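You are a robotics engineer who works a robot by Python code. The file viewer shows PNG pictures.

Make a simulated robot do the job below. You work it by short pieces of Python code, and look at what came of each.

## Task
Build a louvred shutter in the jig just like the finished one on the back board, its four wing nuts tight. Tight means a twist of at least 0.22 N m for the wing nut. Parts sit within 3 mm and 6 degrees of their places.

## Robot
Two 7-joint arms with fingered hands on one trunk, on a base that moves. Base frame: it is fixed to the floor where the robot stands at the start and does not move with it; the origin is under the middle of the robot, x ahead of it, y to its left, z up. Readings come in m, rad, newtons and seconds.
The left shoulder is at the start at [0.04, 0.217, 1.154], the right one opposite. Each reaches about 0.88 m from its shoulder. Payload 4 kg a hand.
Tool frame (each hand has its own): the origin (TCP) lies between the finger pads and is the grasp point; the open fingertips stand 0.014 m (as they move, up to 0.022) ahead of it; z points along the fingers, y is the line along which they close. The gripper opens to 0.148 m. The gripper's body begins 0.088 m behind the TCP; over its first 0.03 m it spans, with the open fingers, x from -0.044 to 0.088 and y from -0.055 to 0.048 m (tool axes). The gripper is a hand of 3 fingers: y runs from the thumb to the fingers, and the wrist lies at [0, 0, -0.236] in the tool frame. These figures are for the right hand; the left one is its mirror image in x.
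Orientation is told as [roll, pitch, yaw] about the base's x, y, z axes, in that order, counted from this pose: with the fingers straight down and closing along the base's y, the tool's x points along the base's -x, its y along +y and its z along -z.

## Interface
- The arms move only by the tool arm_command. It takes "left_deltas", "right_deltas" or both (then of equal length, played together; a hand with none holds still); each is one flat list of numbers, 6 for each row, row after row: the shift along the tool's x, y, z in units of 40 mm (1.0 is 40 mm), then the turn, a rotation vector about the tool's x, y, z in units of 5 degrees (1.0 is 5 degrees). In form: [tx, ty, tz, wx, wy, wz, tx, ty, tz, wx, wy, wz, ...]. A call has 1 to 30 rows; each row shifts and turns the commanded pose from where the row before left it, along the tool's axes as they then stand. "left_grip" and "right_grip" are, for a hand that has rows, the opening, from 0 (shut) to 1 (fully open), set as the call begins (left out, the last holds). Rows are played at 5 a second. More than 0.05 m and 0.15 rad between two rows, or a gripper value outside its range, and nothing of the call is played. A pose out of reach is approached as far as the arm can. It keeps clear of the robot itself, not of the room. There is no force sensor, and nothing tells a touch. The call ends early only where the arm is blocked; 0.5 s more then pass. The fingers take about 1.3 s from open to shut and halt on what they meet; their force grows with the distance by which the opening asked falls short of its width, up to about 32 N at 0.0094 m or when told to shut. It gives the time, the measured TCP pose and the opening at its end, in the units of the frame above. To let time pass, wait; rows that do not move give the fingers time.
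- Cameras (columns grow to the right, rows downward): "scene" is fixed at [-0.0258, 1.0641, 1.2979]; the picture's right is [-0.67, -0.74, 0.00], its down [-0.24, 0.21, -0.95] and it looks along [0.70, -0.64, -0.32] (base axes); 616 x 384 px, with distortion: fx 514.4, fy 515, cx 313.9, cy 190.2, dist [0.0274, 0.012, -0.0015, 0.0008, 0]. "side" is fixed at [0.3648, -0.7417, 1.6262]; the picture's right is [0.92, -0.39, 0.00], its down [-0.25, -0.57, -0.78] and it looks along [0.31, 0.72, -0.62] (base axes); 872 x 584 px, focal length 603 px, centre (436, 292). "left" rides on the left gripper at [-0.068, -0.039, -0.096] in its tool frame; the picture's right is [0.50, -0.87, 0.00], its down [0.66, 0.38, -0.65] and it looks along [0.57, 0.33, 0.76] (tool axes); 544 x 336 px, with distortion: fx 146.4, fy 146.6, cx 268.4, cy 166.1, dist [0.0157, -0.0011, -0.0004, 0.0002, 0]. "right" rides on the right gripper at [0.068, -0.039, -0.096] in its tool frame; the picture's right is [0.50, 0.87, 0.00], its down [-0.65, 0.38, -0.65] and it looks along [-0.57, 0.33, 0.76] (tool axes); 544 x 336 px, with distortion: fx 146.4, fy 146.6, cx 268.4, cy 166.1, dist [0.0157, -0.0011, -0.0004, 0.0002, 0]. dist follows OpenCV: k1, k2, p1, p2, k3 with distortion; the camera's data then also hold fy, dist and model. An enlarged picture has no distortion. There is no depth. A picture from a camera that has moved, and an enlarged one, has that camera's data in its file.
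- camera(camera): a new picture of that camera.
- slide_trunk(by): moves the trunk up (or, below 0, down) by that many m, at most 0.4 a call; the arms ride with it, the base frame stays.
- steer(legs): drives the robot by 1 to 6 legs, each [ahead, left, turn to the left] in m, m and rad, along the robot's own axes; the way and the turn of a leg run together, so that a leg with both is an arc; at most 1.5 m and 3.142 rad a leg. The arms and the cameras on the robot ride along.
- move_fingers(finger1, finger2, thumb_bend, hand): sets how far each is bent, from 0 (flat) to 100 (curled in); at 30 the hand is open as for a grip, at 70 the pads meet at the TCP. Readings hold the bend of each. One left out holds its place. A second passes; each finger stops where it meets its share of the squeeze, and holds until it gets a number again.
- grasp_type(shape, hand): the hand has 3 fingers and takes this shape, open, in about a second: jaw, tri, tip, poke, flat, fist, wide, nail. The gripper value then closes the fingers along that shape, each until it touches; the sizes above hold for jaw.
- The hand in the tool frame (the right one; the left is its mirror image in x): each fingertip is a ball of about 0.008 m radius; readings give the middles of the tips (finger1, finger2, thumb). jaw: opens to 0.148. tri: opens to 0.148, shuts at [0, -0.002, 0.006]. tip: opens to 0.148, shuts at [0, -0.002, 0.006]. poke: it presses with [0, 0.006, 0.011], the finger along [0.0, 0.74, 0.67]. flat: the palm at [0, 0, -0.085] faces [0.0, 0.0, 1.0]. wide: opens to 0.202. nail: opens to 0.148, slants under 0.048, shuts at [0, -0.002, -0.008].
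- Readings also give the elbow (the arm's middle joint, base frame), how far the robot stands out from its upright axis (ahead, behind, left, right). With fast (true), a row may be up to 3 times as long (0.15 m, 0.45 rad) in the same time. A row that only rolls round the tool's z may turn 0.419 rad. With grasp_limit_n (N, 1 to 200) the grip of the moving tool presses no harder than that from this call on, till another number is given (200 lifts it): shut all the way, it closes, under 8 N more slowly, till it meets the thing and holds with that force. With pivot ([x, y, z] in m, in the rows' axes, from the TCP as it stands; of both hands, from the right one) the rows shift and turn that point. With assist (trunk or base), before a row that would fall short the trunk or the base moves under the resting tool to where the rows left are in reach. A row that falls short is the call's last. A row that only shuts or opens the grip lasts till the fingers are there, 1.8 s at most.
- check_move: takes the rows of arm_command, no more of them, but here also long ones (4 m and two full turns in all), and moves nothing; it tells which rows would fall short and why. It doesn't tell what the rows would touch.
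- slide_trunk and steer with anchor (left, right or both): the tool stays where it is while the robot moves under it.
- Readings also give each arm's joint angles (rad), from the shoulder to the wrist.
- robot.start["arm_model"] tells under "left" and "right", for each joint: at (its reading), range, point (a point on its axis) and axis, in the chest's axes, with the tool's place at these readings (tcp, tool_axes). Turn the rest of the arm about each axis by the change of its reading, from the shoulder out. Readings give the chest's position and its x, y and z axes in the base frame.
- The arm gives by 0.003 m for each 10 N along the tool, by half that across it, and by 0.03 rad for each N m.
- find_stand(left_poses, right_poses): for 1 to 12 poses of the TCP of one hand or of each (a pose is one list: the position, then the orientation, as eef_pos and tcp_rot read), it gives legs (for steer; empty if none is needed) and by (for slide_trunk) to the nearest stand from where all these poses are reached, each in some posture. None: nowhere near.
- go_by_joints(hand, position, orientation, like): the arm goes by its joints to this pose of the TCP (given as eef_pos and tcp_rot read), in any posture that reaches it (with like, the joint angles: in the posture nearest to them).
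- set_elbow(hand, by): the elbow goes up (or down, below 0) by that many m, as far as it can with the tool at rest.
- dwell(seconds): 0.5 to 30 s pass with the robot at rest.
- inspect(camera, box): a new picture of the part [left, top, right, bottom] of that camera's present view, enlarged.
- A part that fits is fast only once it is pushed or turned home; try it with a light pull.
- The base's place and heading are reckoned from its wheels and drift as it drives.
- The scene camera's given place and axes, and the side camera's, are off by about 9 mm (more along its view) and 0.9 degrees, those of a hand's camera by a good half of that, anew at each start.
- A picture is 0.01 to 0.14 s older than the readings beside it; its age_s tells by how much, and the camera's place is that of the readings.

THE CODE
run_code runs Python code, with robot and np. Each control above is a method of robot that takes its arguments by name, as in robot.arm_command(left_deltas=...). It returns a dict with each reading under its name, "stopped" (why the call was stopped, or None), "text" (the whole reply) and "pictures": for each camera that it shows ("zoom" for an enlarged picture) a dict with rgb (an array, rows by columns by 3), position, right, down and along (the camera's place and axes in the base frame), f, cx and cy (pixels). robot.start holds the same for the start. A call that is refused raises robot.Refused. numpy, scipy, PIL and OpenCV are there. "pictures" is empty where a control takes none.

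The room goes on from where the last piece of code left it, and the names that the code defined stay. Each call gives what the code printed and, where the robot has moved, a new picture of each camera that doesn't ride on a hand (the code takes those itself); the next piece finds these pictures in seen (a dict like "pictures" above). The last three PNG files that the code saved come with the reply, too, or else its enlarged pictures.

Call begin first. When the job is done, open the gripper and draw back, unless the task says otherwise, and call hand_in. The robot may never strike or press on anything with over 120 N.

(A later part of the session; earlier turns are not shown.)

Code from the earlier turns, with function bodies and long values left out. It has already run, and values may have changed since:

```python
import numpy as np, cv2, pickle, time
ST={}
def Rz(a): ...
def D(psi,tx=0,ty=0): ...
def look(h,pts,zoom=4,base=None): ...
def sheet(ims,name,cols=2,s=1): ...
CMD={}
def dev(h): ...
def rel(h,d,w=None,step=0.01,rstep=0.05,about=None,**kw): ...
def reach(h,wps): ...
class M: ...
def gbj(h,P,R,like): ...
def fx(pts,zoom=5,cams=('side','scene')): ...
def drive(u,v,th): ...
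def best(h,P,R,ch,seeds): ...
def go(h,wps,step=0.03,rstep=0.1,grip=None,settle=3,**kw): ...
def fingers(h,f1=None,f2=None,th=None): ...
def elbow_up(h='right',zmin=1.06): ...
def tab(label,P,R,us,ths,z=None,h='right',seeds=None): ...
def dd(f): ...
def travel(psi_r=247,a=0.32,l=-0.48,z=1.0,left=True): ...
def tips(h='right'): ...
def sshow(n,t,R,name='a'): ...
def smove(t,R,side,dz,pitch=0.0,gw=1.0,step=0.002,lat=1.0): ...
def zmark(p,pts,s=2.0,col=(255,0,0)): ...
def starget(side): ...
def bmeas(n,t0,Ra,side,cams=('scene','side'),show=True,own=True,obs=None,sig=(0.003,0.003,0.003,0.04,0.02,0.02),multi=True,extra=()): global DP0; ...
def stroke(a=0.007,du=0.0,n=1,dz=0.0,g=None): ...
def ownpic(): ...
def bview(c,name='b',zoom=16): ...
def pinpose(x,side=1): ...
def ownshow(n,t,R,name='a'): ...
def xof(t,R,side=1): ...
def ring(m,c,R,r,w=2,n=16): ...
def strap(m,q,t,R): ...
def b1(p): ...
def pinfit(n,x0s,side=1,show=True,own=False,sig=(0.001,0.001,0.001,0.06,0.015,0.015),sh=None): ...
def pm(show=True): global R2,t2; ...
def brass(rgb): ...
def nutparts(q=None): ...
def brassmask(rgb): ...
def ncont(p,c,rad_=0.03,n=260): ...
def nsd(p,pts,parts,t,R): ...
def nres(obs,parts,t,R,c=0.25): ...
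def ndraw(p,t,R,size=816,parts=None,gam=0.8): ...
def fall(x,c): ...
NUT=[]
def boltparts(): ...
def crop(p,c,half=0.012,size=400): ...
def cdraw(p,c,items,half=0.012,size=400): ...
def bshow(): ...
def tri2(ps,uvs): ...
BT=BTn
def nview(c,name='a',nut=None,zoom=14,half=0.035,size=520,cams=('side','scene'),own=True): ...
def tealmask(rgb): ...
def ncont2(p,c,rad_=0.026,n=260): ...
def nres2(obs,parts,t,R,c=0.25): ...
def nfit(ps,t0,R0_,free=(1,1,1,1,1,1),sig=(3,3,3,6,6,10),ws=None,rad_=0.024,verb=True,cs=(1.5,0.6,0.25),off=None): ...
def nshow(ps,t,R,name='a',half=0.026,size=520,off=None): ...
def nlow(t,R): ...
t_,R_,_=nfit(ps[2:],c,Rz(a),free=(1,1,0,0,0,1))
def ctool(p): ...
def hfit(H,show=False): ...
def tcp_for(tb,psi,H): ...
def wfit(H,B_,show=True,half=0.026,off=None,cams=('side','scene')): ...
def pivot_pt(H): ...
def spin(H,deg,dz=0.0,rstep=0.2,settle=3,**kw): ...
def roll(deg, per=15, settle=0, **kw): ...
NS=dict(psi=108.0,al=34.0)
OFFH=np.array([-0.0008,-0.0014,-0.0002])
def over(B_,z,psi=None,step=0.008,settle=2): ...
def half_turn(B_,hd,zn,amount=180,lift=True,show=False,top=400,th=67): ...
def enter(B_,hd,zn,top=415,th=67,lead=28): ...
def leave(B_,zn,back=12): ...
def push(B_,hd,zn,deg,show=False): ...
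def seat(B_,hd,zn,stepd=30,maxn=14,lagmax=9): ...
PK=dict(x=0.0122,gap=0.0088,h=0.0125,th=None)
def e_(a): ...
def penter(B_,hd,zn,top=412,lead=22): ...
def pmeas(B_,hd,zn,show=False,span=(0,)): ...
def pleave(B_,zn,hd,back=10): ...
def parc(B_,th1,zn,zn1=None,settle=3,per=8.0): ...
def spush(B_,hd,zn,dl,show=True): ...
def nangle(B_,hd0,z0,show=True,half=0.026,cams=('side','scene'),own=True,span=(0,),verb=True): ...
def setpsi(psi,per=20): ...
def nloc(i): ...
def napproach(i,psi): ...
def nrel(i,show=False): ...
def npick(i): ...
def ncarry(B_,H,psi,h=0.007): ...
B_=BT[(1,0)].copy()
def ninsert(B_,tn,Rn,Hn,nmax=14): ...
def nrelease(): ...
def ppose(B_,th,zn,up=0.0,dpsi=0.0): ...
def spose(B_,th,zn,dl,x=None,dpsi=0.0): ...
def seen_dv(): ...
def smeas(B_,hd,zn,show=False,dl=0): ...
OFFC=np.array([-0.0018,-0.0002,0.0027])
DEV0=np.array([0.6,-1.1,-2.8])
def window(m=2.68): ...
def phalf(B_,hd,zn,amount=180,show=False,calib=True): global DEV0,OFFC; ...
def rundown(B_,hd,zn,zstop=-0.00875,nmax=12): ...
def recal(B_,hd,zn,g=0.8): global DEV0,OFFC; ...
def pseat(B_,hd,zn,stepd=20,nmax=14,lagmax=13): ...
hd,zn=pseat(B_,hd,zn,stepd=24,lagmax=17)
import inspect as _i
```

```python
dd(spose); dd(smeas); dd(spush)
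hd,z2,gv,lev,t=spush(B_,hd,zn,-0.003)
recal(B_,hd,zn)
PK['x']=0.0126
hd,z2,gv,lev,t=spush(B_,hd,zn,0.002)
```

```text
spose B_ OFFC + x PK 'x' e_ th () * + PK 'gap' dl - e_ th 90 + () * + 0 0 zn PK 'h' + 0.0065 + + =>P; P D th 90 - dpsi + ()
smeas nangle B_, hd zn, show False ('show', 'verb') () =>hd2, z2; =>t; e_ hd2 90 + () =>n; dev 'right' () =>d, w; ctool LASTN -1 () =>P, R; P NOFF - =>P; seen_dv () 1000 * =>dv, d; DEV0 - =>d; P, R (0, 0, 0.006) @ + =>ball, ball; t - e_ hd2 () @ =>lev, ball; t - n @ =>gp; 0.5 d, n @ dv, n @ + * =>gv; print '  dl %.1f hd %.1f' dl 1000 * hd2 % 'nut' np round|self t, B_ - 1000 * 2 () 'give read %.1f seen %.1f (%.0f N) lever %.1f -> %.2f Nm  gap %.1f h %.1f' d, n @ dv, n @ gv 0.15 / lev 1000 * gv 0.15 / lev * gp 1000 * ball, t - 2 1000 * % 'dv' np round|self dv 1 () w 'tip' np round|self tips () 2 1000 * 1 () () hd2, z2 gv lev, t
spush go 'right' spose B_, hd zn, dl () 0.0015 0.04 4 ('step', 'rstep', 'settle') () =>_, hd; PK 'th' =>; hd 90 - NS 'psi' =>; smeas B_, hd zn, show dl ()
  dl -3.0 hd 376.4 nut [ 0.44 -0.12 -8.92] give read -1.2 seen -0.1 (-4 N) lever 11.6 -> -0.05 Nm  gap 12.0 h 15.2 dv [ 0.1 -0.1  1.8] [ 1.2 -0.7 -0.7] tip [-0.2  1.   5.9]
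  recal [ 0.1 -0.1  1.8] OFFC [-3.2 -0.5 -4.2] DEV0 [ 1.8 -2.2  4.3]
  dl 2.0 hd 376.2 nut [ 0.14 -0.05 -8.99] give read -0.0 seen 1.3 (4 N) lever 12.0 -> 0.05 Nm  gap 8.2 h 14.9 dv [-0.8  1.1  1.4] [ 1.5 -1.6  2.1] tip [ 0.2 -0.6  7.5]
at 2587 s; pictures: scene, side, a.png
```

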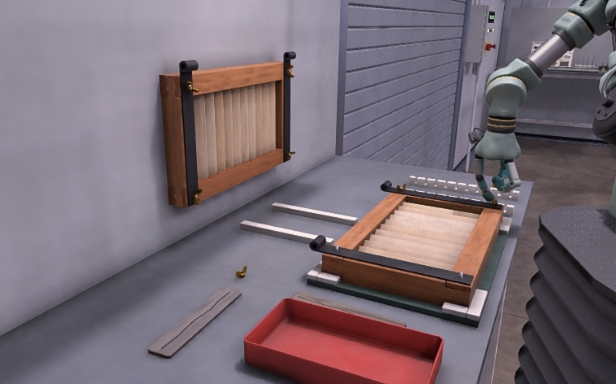

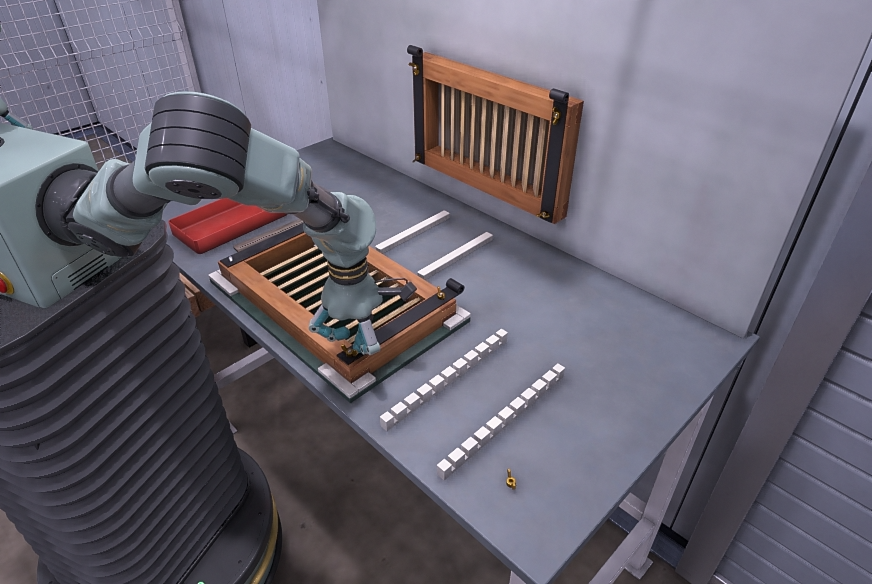

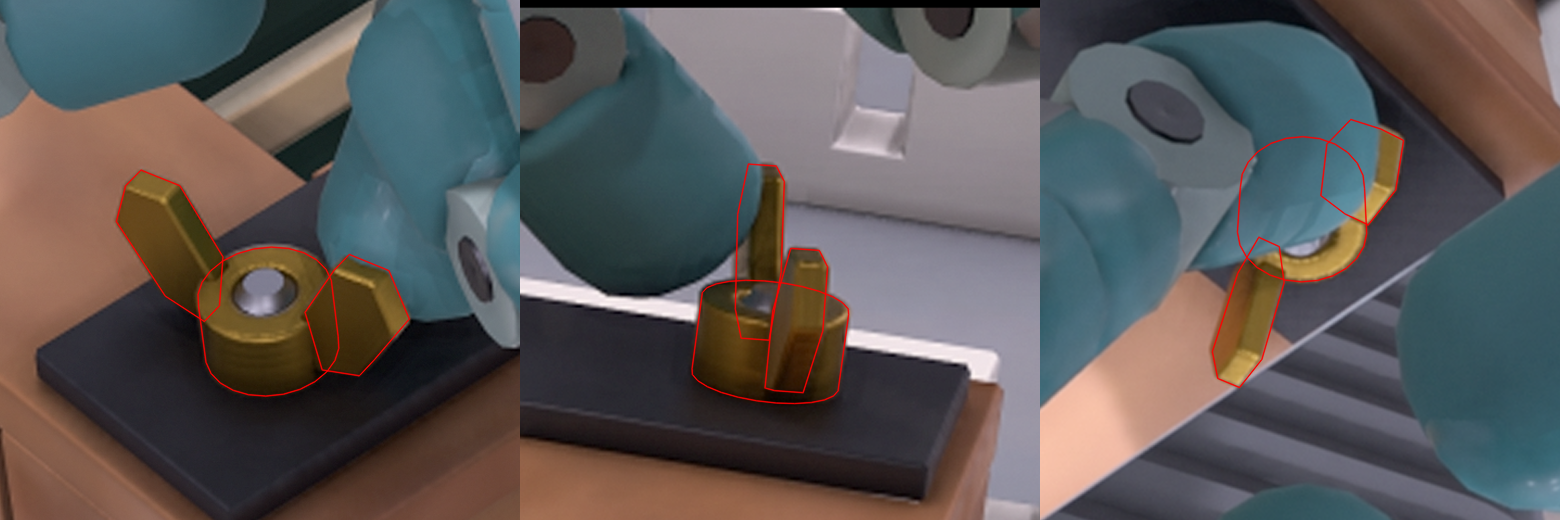

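```python
hd,z2,gv,lev,t=spush(B_,hd,zn,-0.001,show=False)
PK['h']=0.012
for dl in (0.003,0.005,0.0065):
    hd,z2,gv,lev,t=spush(B_,hd,zn,dl)
```

```text
dl -1.0 hd 376.3 nut [ 0.16 -0.03 -8.97] give read -0.4 seen 0.8 (1 N) lever 11.8 -> 0.02 Nm  gap 10.6 h 13.8 dv [-0.9  0.5  0.3] [-1.4 -2.5 -4.1] tip [0.2 1.  6.2]
  dl 3.0 hd 376.2 nut [ 0.14 -0.07 -9.  ] give read 1.4 seen 1.7 (10 N) lever 11.8 -> 0.12 Nm  gap 7.7 h 13.3 dv [-1.1  1.5  0.8] [ 2.5 -1.4 -3.9] tip [-0.3 -0.8  7. ]
  dl 5.0 hd 374.9 nut [ 0.17 -0.1  -8.99] give read 2.8 seen 3.0 (19 N) lever 11.9 -> 0.23 Nm  gap 7.3 h 13.3 dv [-1.3  2.8  0.7] [ 6.6 -1.2 -2.6] tip [ 0.  -0.9  5.7]
  dl 6.5 hd 368.7 nut [ 0.2  -0.15 -9.02] give read 3.4 seen 3.8 (24 N) lever 12.0 -> 0.29 Nm  gap 7.7 h 14.0 dv [-0.8  3.8  1.4] [11.9 -2.   5.7] tip [ 0.  -0.9  5.7]
at 2593 s; pictures: scene, side, a.png
```

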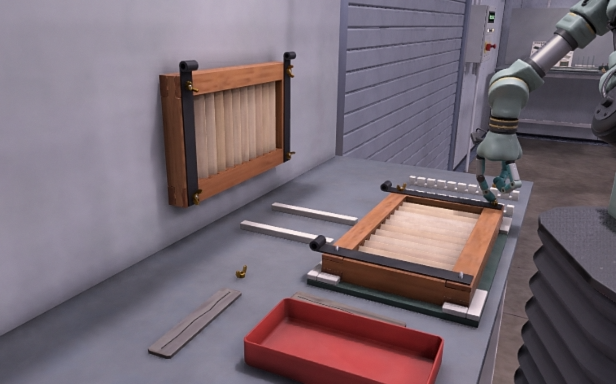

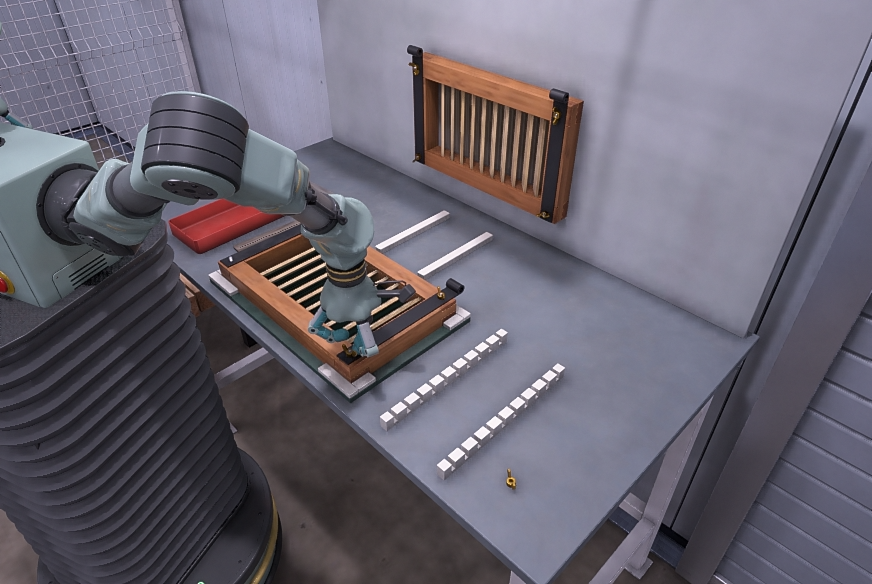

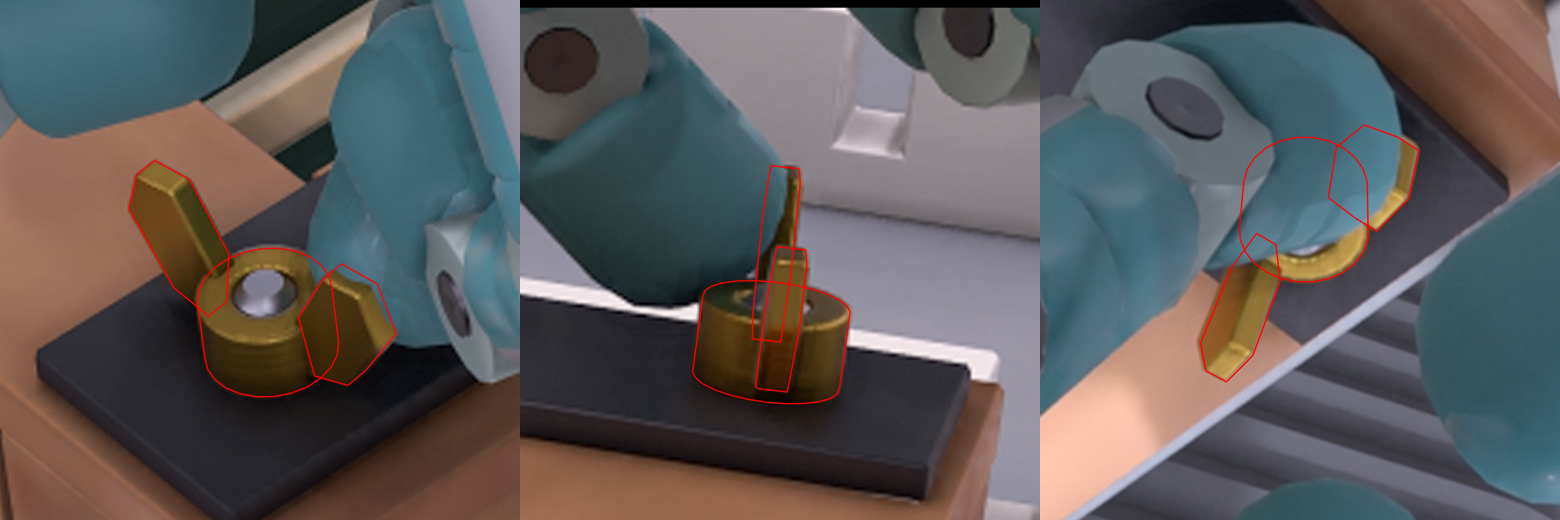

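```python
for i in range(3):
    h0=hd
    hd,z2,gv,lev,t=spush(B_,hd,zn,0.0075)
    if gv>4.7: break
```

```text
dl 7.5 hd 358.4 nut [ 0.17 -0.04 -9.05] give read 4.2 seen 4.6 (29 N) lever 11.5 -> 0.33 Nm  gap 8.2 h 13.5 dv [-0.4  4.6  0.9] [ 9.7 -3.6  1.1] tip [-0.3 -0.3  6.2]
  dl 7.5 hd 349.8 nut [ 0.14 -0.04 -9.03] give read 4.3 seen 4.1 (28 N) lever 11.2 -> 0.31 Nm  gap 7.3 h 12.9 dv [-0.2  4.2  0.3] [14.   1.6  3.6] tip [-0.3 -0.3  6.2]
  dl 7.5 hd 343.4 nut [ 0.37 -0.01 -9.  ] give read 4.1 seen 4.6 (29 N) lever 11.8 -> 0.34 Nm  gap 7.3 h 13.0 dv [1.1 4.5 0.4] [12.8 -2.3  2.7] tip [-0.3 -0.3  6.2]
at 2598 s; pictures: scene, side, a.png
```

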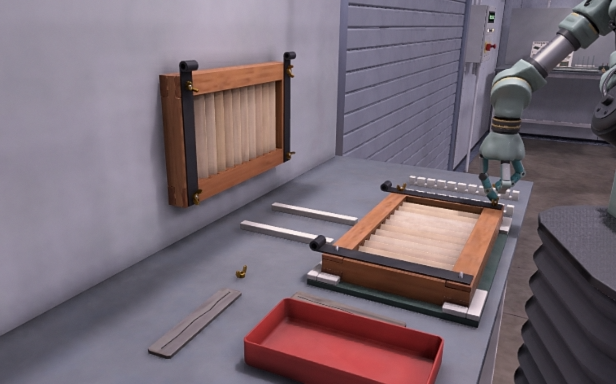

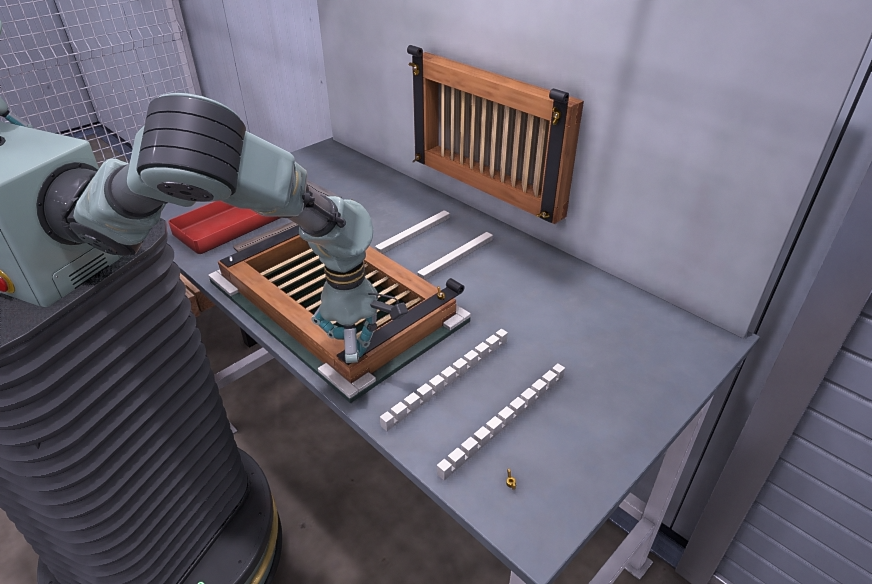

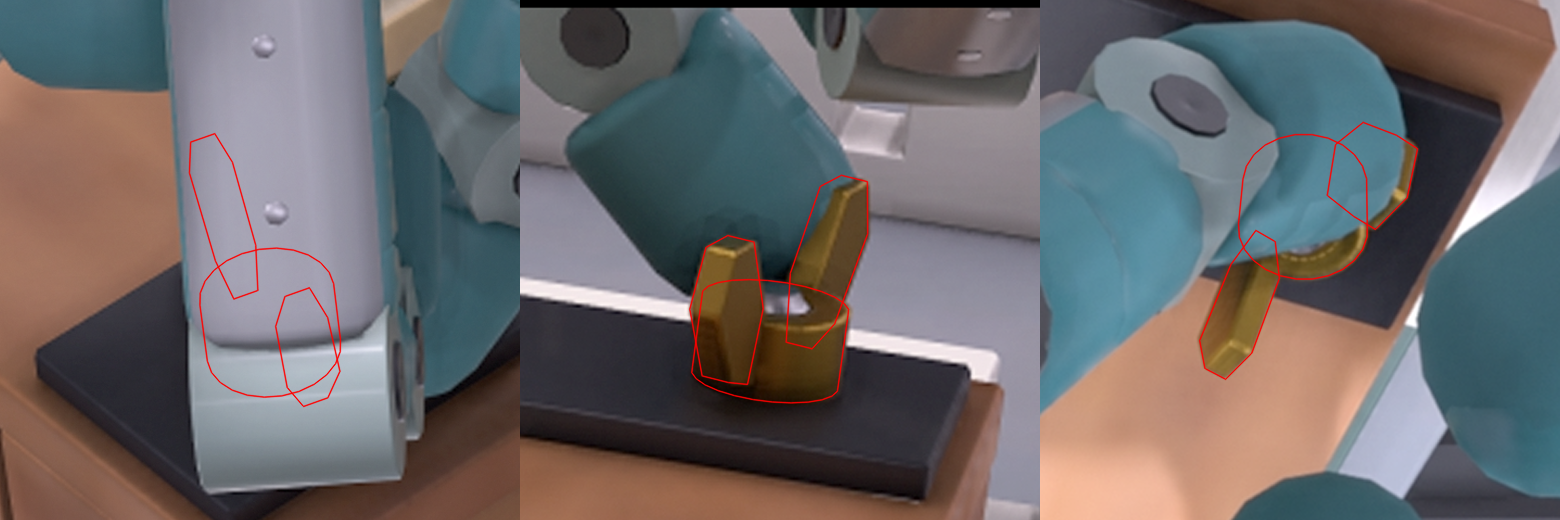

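```python
for i in range(3):
    h0=hd
    hd,z2,gv,lev,t=spush(B_,hd,zn,0.0075)
    if gv>4.8 or h0-hd<2: break
print(ST['right_joint angles'])
```

```text
dl 7.5 hd 337.6 nut [ 0.07 -0.09 -8.81] give read 4.4 seen 4.7 (31 N) lever 11.6 -> 0.35 Nm  gap 7.4 h 12.2 dv [ 1.1  4.7 -0.2] [ 8.6 -2.6 -2.1] tip [-0.3 -0.3  6.2]
  dl 7.5 hd 334.6 nut [ 0.16 -0.09 -8.91] give read 6.2 seen 5.8 (40 N) lever 12.1 -> 0.48 Nm  gap 7.9 h 13.2 dv [2.3 5.4 0.7] [15.6 -4.2  5. ] tip [-0.3 -0.3  6.2]
[0.506, 2.302, -1.264, 2.257, -1.58, 0.843, 0.524]
at 2601 s; pictures: scene, side, a.png
```

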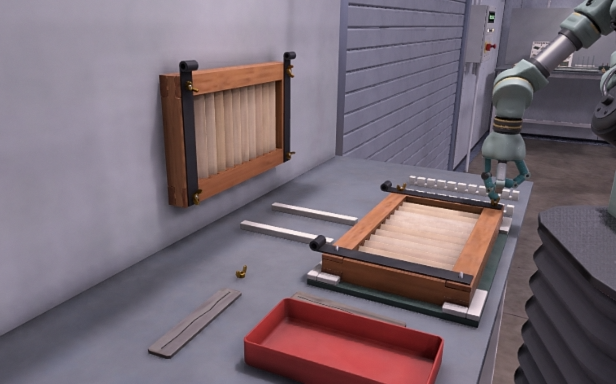

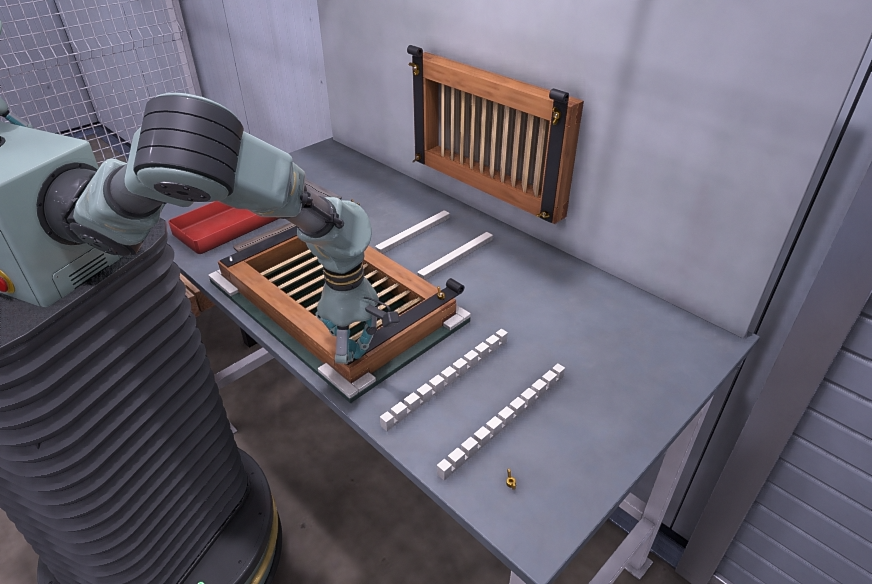

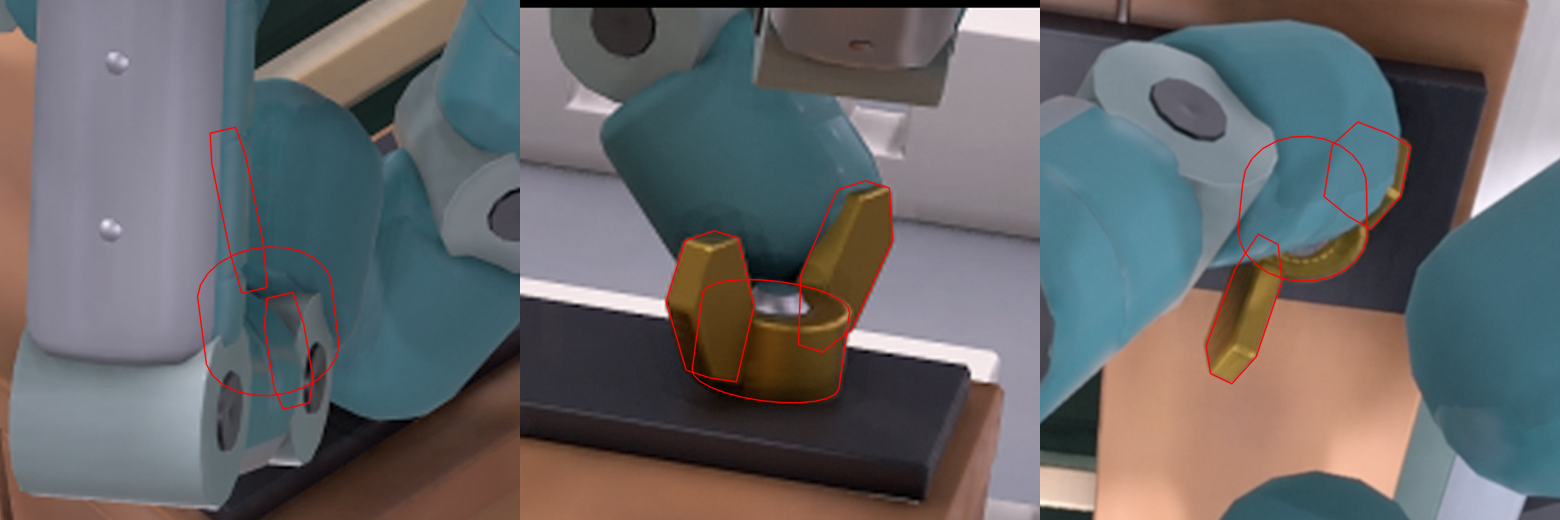

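```python
_=spush(B_,hd,zn,0.002,show=False)
_=spush(B_,hd,zn,-0.004,show=False)
rel('right',(0,0,0.05),step=0.008,settle=3)
hd,zn,tn=nangle(B_,hd,zn)
BT[(1,0)]=B_.copy()
DONE={(1,1):334.9,(1,0):hd}
print(hd,zn,B_, NS, ST['right_joint angles'])
```

```text
dl 2.0 hd 334.5 nut [ 0.38 -0.02 -8.95] give read 4.2 seen 2.5 (22 N) lever 12.0 -> 0.27 Nm  gap 9.3 h 11.6 dv [ 0.8  2.4 -0.9] [ 9.9 -4.7 -2.2] tip [-0.6  1.1  5.2]
  dl -4.0 hd 335.1 nut [ 0.28  0.08 -8.88] give read -0.1 seen -0.4 (-1 N) lever 12.6 -> -0.02 Nm  gap 12.2 h 12.2 dv [-0.1 -0.4 -0.2] [ 4.6 -4.4 -4.2] tip [-0.6  1.1  5.2]
  nut-bolt [ 0.06  0.07 -8.93] hd 334.6 off [ 0.4 -1.8 -0.1] cost 102.2 dev [ 1.7 -2.7  5.7] [ 6.8 -4.4 -4.2]
334.6457565181521 -0.008934796629816 [0.1982 0.4896 0.918 ] {'psi': np.float64(244.57009061600354), 'al': 28.0} [0.511, 2.388, -1.15, 2.218, -1.433, 0.99, 0.41]
at 2607 s; pictures: scene, side, a.png
```

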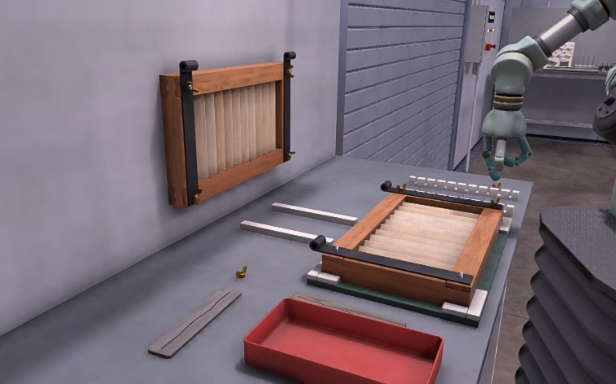

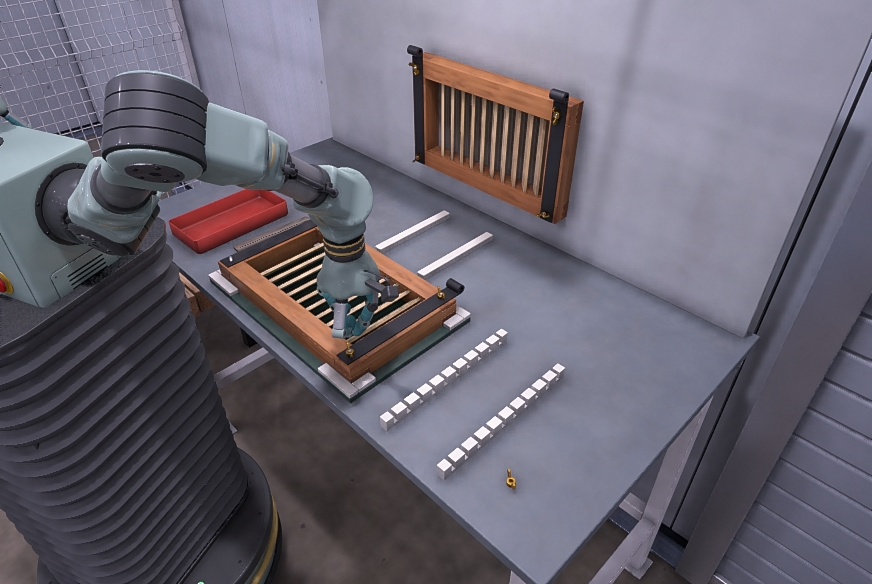

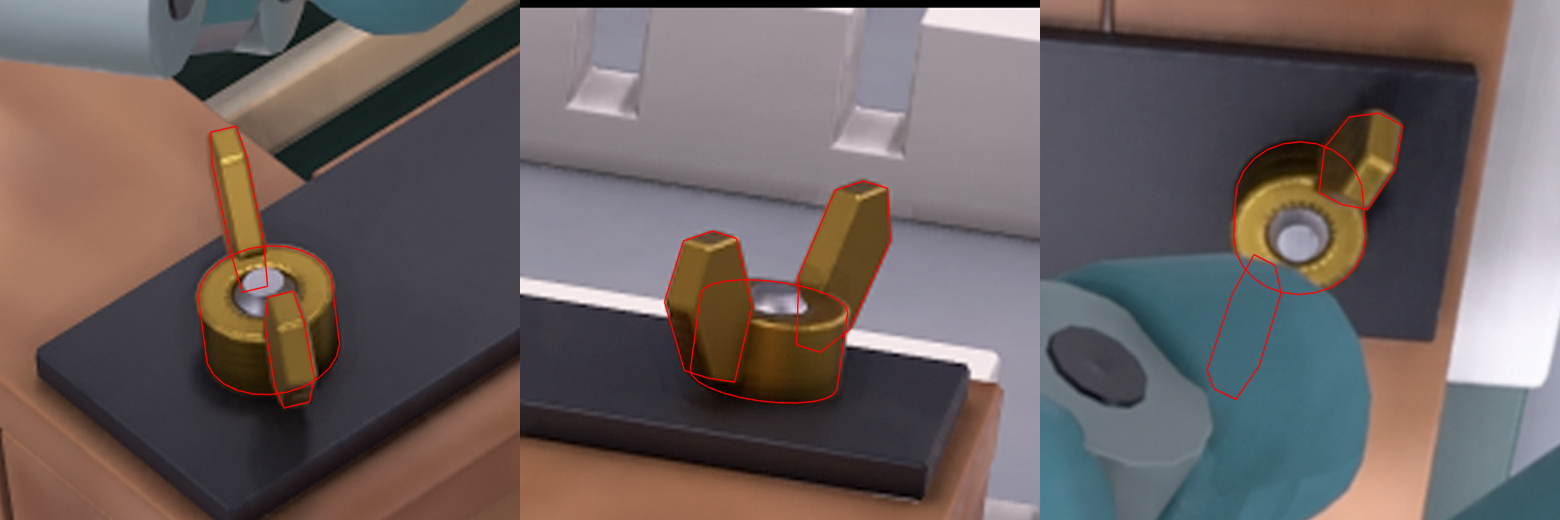

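```python
dd(nrel); dd(setpsi); dd(roll); dd(elbow_up); dd(reach); dd(ppose)
print(nloc(3), NUT[3])
P,R=CMD['right']
print(P)
c=NUT[3][0]
print(reach('right',[(np.r_[P[:2],0.98],R),(np.r_[c[:2],0.98],D(300)),(np.r_[c[:2],0.98],D(359.6)),(np.r_[c[:2],0.865],D(359.6))]))
```

```text
nrel NUT i =>c, a; look 'right' c OFFH + (0, 0, 0.008) + 5 ('zoom',) () =>ps; nfit ps, c OFFH + Rz a () (1, 1, 1, 0, 0, 1) (3, 3, 1.0, 1, 1, 5) 0.02 False ('free', 'sig', 'rad_', 'verb') () =>t_, R_; =>cst; intool ctool ps 0 () t_, R_ () =>H; print '  nut in hand' np round|self H 0 1000 * 1 () 'dz' round t_, c - OFFH - 2 1000 * 1 () 'cost' round cst 1 () 'reads z' round pose 'right' () 0 2 ZB - 1000 * 1 () np round|self tips () 1000 * 1 () tolist|self () () H
setpsi abs psi NS 'psi' - () 0.01 bool(>) roll NS 'psi' psi - per ('per',) ()
roll max 1 int np ceil|self abs deg () per / () () () =>n; play 'right' 0 0 0 0 0 deg, n / 5 / n * 'settle' settle kw () =>r; r 'stopped' Exception 'stopped ' str r 'stopped' () + () NS 'psi' deg -= =>; r
elbow_up ST h '_elbow' + 2 =>z; z, zmin bool(<) robot set_elbow|self h, zmin 0.02 + z - ('hand', 'by') () =>r; upd r () print 'elbow' z '->' ST h '_elbow' + 2 ()
reach chk h, wps () =>t, t; startswith|self 'every' () t split|self '\n' () 0
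ppose B_ OFFC + PK 'x' e_ th () * + PK 'gap' e_ th 90 + () * + 0 0 zn PK 'h' + 0.0065 + up + + =>P; P D th 90 - dpsi + ()
  nut [-0.2694  0.871   0.849 ] axis [0. 0.] hd 179.6 off [0. 0. 0.] cost 2.5 [('scene', 308, 0.99, 0.0)]
(array([-0.2694,  0.871 ,  0.849 ]), np.float64(-0.007137681452761969)) (array([-0.2694,  0.871 ,  0.849 ]), np.float64(-0.007137681452761969))
[0.2118 0.4952 0.9733]
(True, 'every row is in reach')
at 2607 s; pictures: scene, side, 6588_zoom.png, 6589_zoom.png
```

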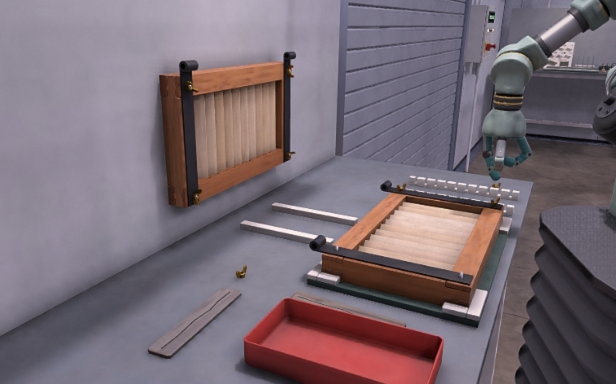

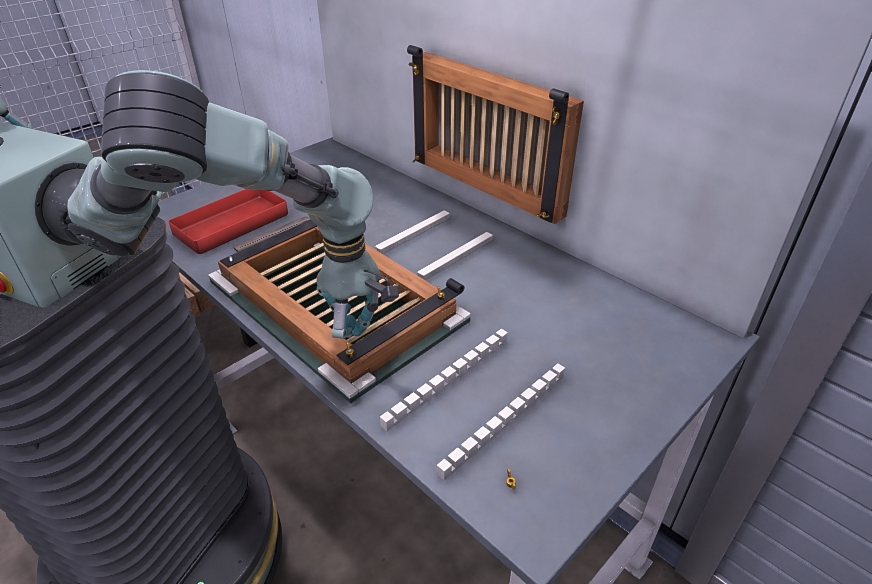

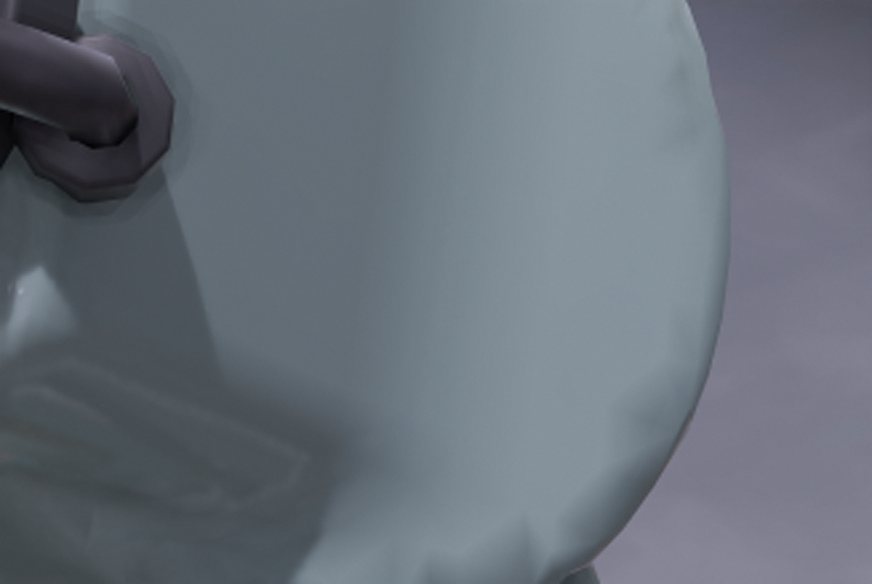

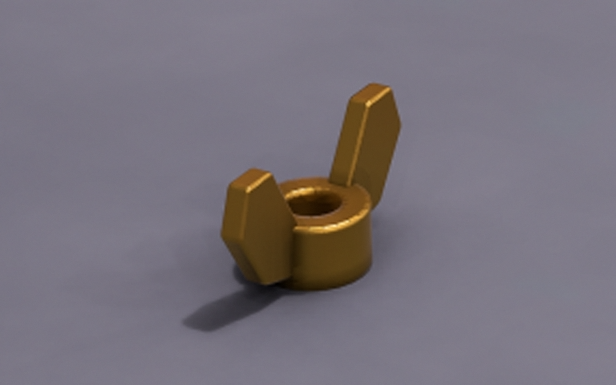

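```python
P,R=CMD['right']
c=NUT[3][0]
_=go('right',[(np.r_[P[:2],0.99],R),(np.r_[0.05,0.68,0.99],D(290)),(np.r_[c[:2],0.99],D(330))],step=0.025,settle=2)
NS['psi']=330.0
print(ST['right_joint angles'],ST['right_elbow'])
Pg,H=napproach(3,359.6)
```

```text
[1.696, 0.326, -1.606, 0.663, -2.192, 2.046, -1.018] [0.5418, 0.336, 1.2043]
fingers [63.0, 63.0, 54.0] [[17.5, 10.3, 6.1], [-17.7, 10.2, 6.5], [0.4, -41.1, 7.8]]
  nut [-0.2694  0.872   0.849 ] axis [0. 0.] hd 179.4 off [0. 0. 0.] cost 15.6 [('right', 308, 0.8, 0.0)]
nut in hand [ 2.1 -7.9 41.6] [[17.5, 10.3, 6.1], [-17.3, 10.7, 5.9], [-0.4, -38.3, 5.7]] [1.524, 0.361, -1.62, 0.721, -2.121, 1.805, -1.389]
at 2623 s; pictures: scene, side, a.png
```

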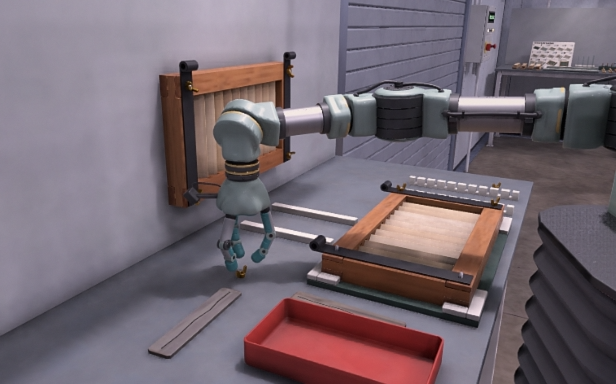

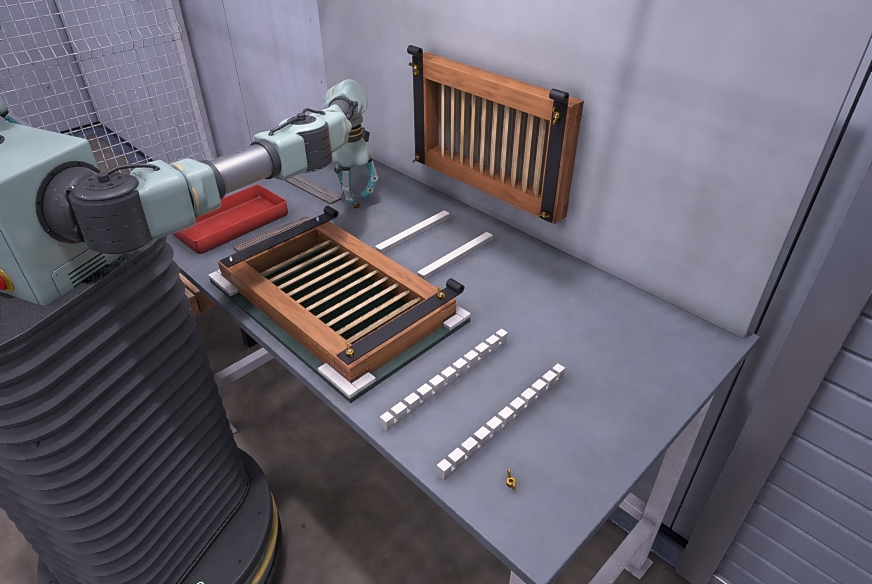

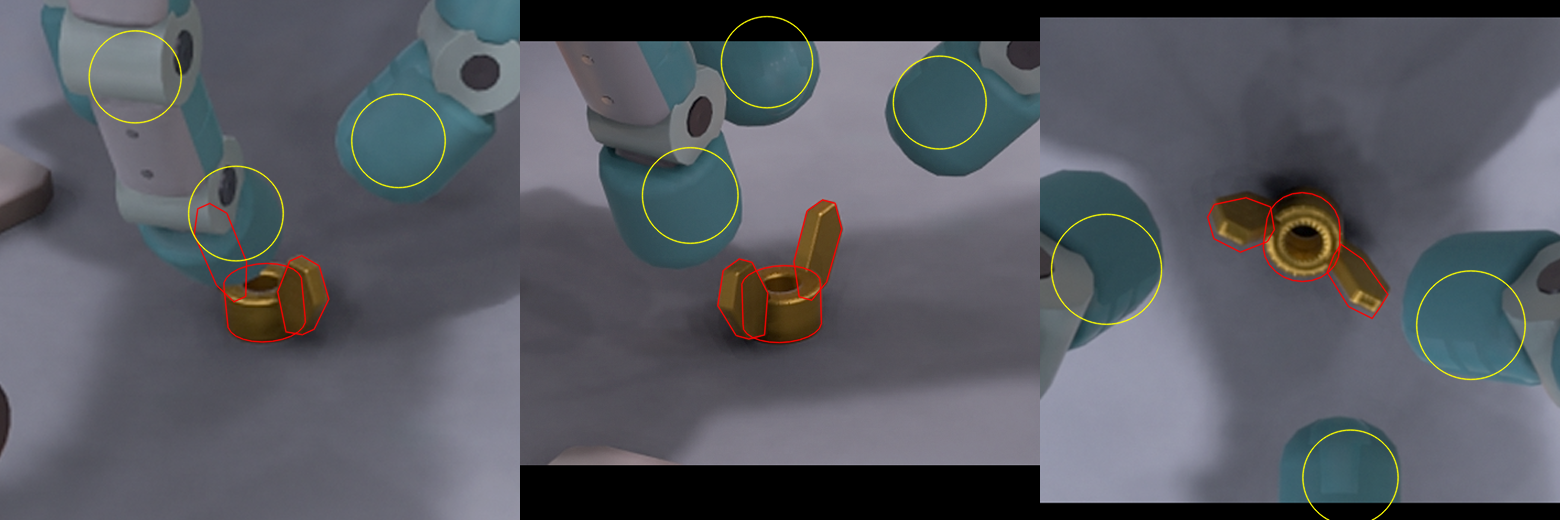

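```python
dd(nfit)
c,a=NUT[3]
ps=fx([c+(0,0,0.008)+np.array(s)*0.016 for s in [(1,1,1),(-1,-1,-1),(1,-1,0),(-1,1,0)]],16)+[look('right',[c+(0,0,0.008)],zoom=5)]
t_,R_,cs=nfit(ps,c,Rz(a),(1,1,0,0,0,1),off=OFFH.copy(),rad_=0.02)
print(t_,NOFF,dev('right'))
t_,R_,cs=nfit(ps[2:],c+NOFF,Rz(a),(1,1,1,0,0,1),sig=(5,5,8,1,1,5),rad_=0.02)
print(t_-c)
```

```text
nfit t0 R0_ (0, 0, 0.008) @ + =>c0; enumerate ps () i p =>i, p; p ncont2 p c0 rad_ () + ws ws, i 1 + =>p; =>i; =>ob; nutparts () =>parts; np array|self free bool () =>fr; np array|self sig float () =>sg; R0_ c0 fr <code object un at 0x7f3030616f50, file "code405", line 21> =>un; off 3 0 =>no; no ob off parts sg un <code object f at 0x5596c93e53b0, file "code405", line 24> =>f; np zeros|self fr sum|self () no + () =>x; cs =>c; least_squares f x, c 20 f <code object <lambda> at 0x7f3030ba6c10, file "code405", line 30> ('args', 'max_nfev', 'jac') () =>r, r; x =>x; un x () =>t; =>R; =>y; =>q; no off x -3 None 0.001 * + np zeros|self 3 () =>o; ob =>p; =>k; =>s; =>amb; =>w; len k () nsd p k parts t, p 'cam' ('side', 'scene') o 0 + R () s / 1000 * =>d; q append|self p 'cam' len k () round float abs d () 0.3 < mean|self () () 2 () round float d 0.5 > mean|self () () 2 () () o globals () 'NOFF' =>; verb print '  nut' np round|self t 4 () 'axis' np round|self np degrees|self R None 2 2 () 1 () 'hd' round np degrees|self np arctan2|self R (1, 0) R (0, 0) () () 180 % 1 () 'off' np round|self o 1000 * 1 () 'cost' round r cost 1 () q () t R r cost =>p; =>i;
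Traceback (most recent call last):
  File "code454", line 4, in <module>
    t_,R_,cs=nfit(ps,c,Rz(a),(1,1,0,0,0,1),off=OFFH.copy(),rad_=0.02)
             ~~~~^^^^^^^^^^^^^^^^^^^^^^^^^^^^^^^^^^^^^^^^^^^^^^^^^^^^
  File "code405", line 19, in nfit
    ob=[(p,)+ncont2(p,c0,rad_)+((ws[i] if ws else 1),) for i,p in enumerate(ps)]
             ~~~~~~^^^^^^^^^^^
  File "code405", line 5, in ncont2
    k,s=ncont(p,c,rad_,n)
        ~~~~~^^^^^^^^^^^^
  File "code396", line 14, in ncont
    m=brassmask(p['rgb']).astype(np.uint8)
                ~^^^^^^^
TypeError: list indices must be integers or slices, not str
at 2623 s; pictures: 6614_zoom.png, 6615_zoom.png, 6617_zoom.png
```

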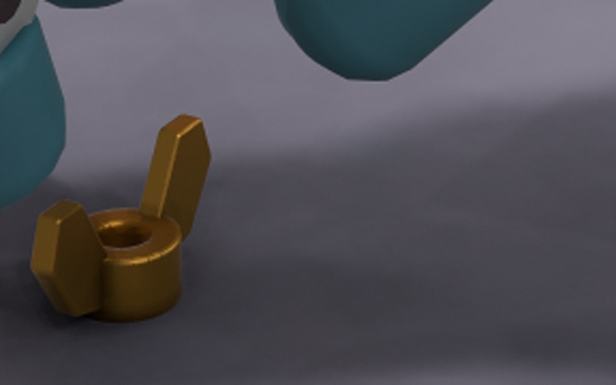

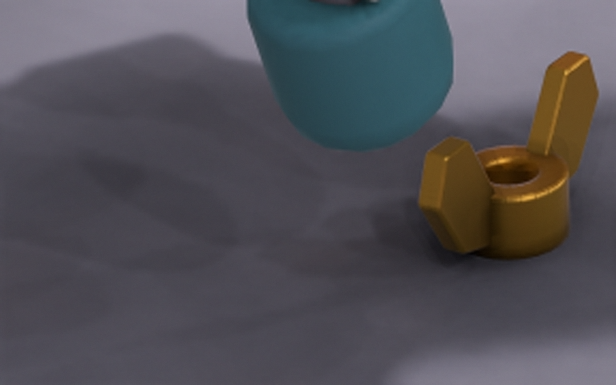

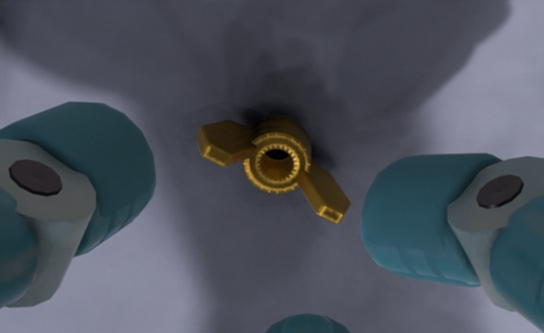

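```python
def three(c,cams=('side','scene')):
    return [s[0] for s in fx([c],16,cams)]+look('right',[c],zoom=5)
c,a=NUT[3]
ps=three(c+(0,0,0.008),('scene',))
t_,R_,cs=nfit(ps,c,Rz(a),(1,1,0,0,0,1),off=OFFH.copy(),rad_=0.02)
print(t_,NOFF,dev('right'))
t_,R_,cs=nfit(ps[-1:],c+NOFF,Rz(a),(1,1,1,0,0,1),sig=(5,5,8,1,1,5),rad_=0.02)
print(t_-c)
```

```text
nut [-0.2694  0.8709  0.849 ] axis [0. 0.] hd 179.5 off [ 0.1  0.6 -0.9] cost 17.5 [('scene', 308, 0.99, 0.0), ('right', 391, 0.88, 0.0)]
[-0.2694  0.8709  0.849 ] [ 0.0001  0.0006 -0.0009] (array([ 4.5, -0.3,  4.7]), array([ 1. , -6. , -0.7]))
  nut [-0.2693  0.8716  0.8481] axis [0. 0.] hd 179.4 off [0. 0. 0.] cost 12.1 [('right', 391, 0.88, 0.0)]
[ 0.0001  0.0006 -0.0009]
at 2623 s; pictures: 6618_zoom.png, 6620_zoom.png
```

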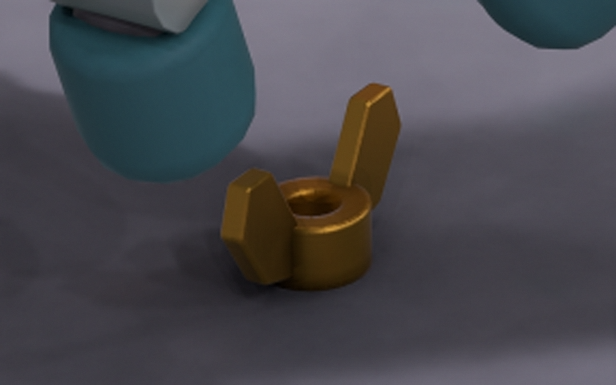

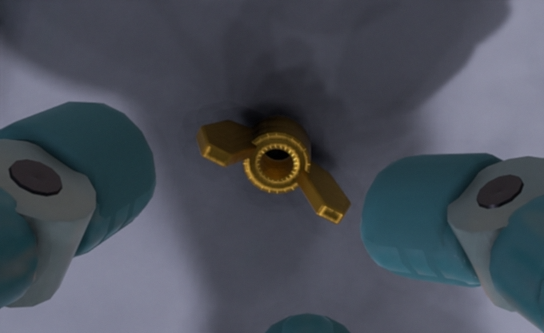

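```python
OFFH=np.array([0.0,0.0004,-0.0007])
Hn=npick(3)
```

```text
nut in hand [ 1.7 -7.7 42.5] dz -0.1 cost 10.9 reads z 42.3 [[17.5, 10.3, 6.1], [-17.3, 10.7, 5.9], [-0.4, -38.3, 5.7]]
  nut in hand [ 1.  -5.9 21.8] dz 0.9 cost 9.5 reads z 21.6 [[17.5, 10.3, 6.1], [-17.3, 10.7, 5.9], [-0.4, -38.3, 5.7]]
  nut in hand [-0.7 -6.  18.9] dz 1.2 cost 9.8 reads z 18.9 [[17.5, 10.3, 6.1], [-17.3, 10.7, 5.9], [-0.4, -38.3, 5.7]]
fingers [66.0, 67.0, 54.0] [[12.7, 6.9, 6.0], [-12.1, 6.5, 5.7], [-0.2, -37.3, 6.2]]
fingers [69.0, 70.0, 54.0] [[9.1, 3.6, 6.2], [-6.7, 3.4, 5.0], [-0.2, -37.3, 6.2]]
  in hand [ 0.7 -6.8 19.6] tilt x,y [ 2.2 -0.8] yaw 91.7 cost 10.2 [[8.6, 5.0, 7.2], [-6.9, 3.3, 5.6], [-0.2, -37.3, 6.2]]
at 2631 s; pictures: scene, side, a.png
```

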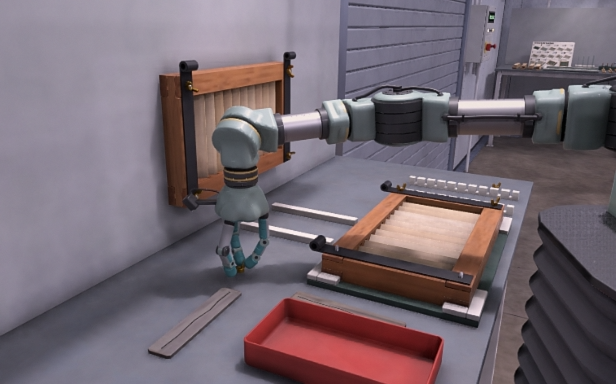

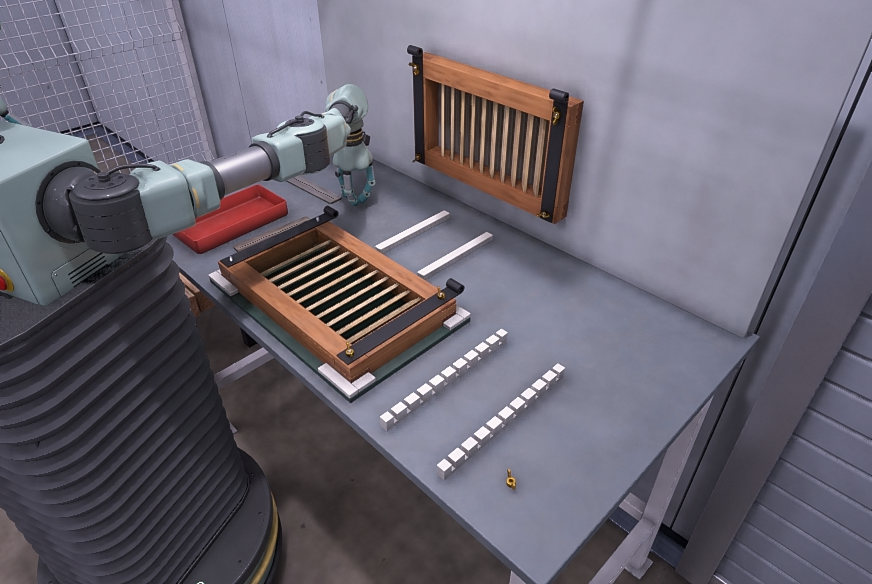

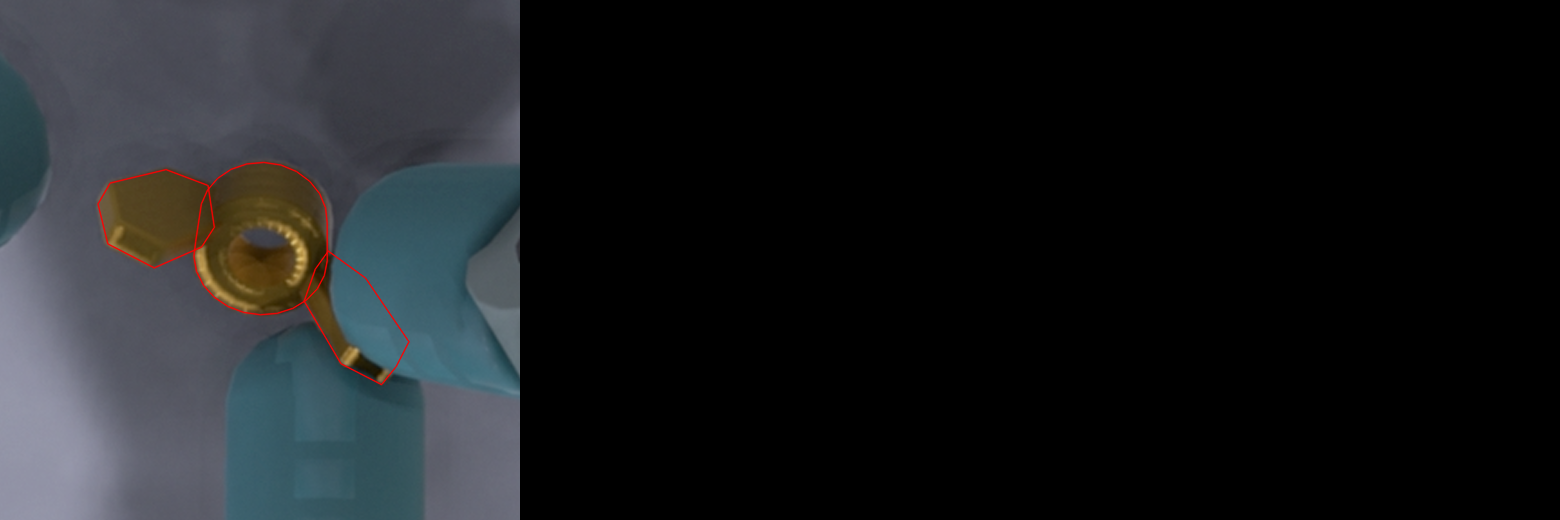

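```python
P,R=CMD['right']
_=go('right',[(np.r_[P[:2],0.968],R)],step=0.009,settle=1)
for i in range(4):
    _=fingers('right',None,None,30)
    if tips()[2][1]<-0.074: break
Hn=hfit(Hn)
ims=[]
for k in [(-1,1),(-1,0)]:
    for p in three(BT[k]-(0,0,0.003))[:2]:
        ims.append(cdraw(p,BT[k]-(0,0,0.003),[(boltparts(),BT[k],np.eye(3),(0,255,0))],0.014,390))
sheet(ims,'a',cols=4)
```

```text
fingers [69.0, 70.0, 48.0] [[8.6, 5.0, 7.2], [-6.9, 3.3, 5.6], [0.1, -54.3, 7.9]]
fingers [69.0, 70.0, 48.0] [[8.6, 5.0, 7.2], [-6.9, 3.3, 5.6], [0.7, -60.9, 8.9]]
fingers [69.0, 70.0, 35.0] [[8.6, 5.0, 7.2], [-6.9, 3.3, 5.6], [0.1, -70.8, 8.7]]
fingers [69.0, 70.0, 32.0] [[8.6, 5.0, 7.2], [-6.9, 3.3, 5.6], [-0.3, -78.9, 6.8]]
  in hand [ 0.4 -6.5 20.2] tilt x,y [ 2.3 -1.3] yaw 91.3 cost 9.3 [[8.6, 5.0, 7.2], [-6.9, 3.3, 5.6], [-0.3, -78.9, 6.8]]
at 2637 s; pictures: scene, side, a.png
```

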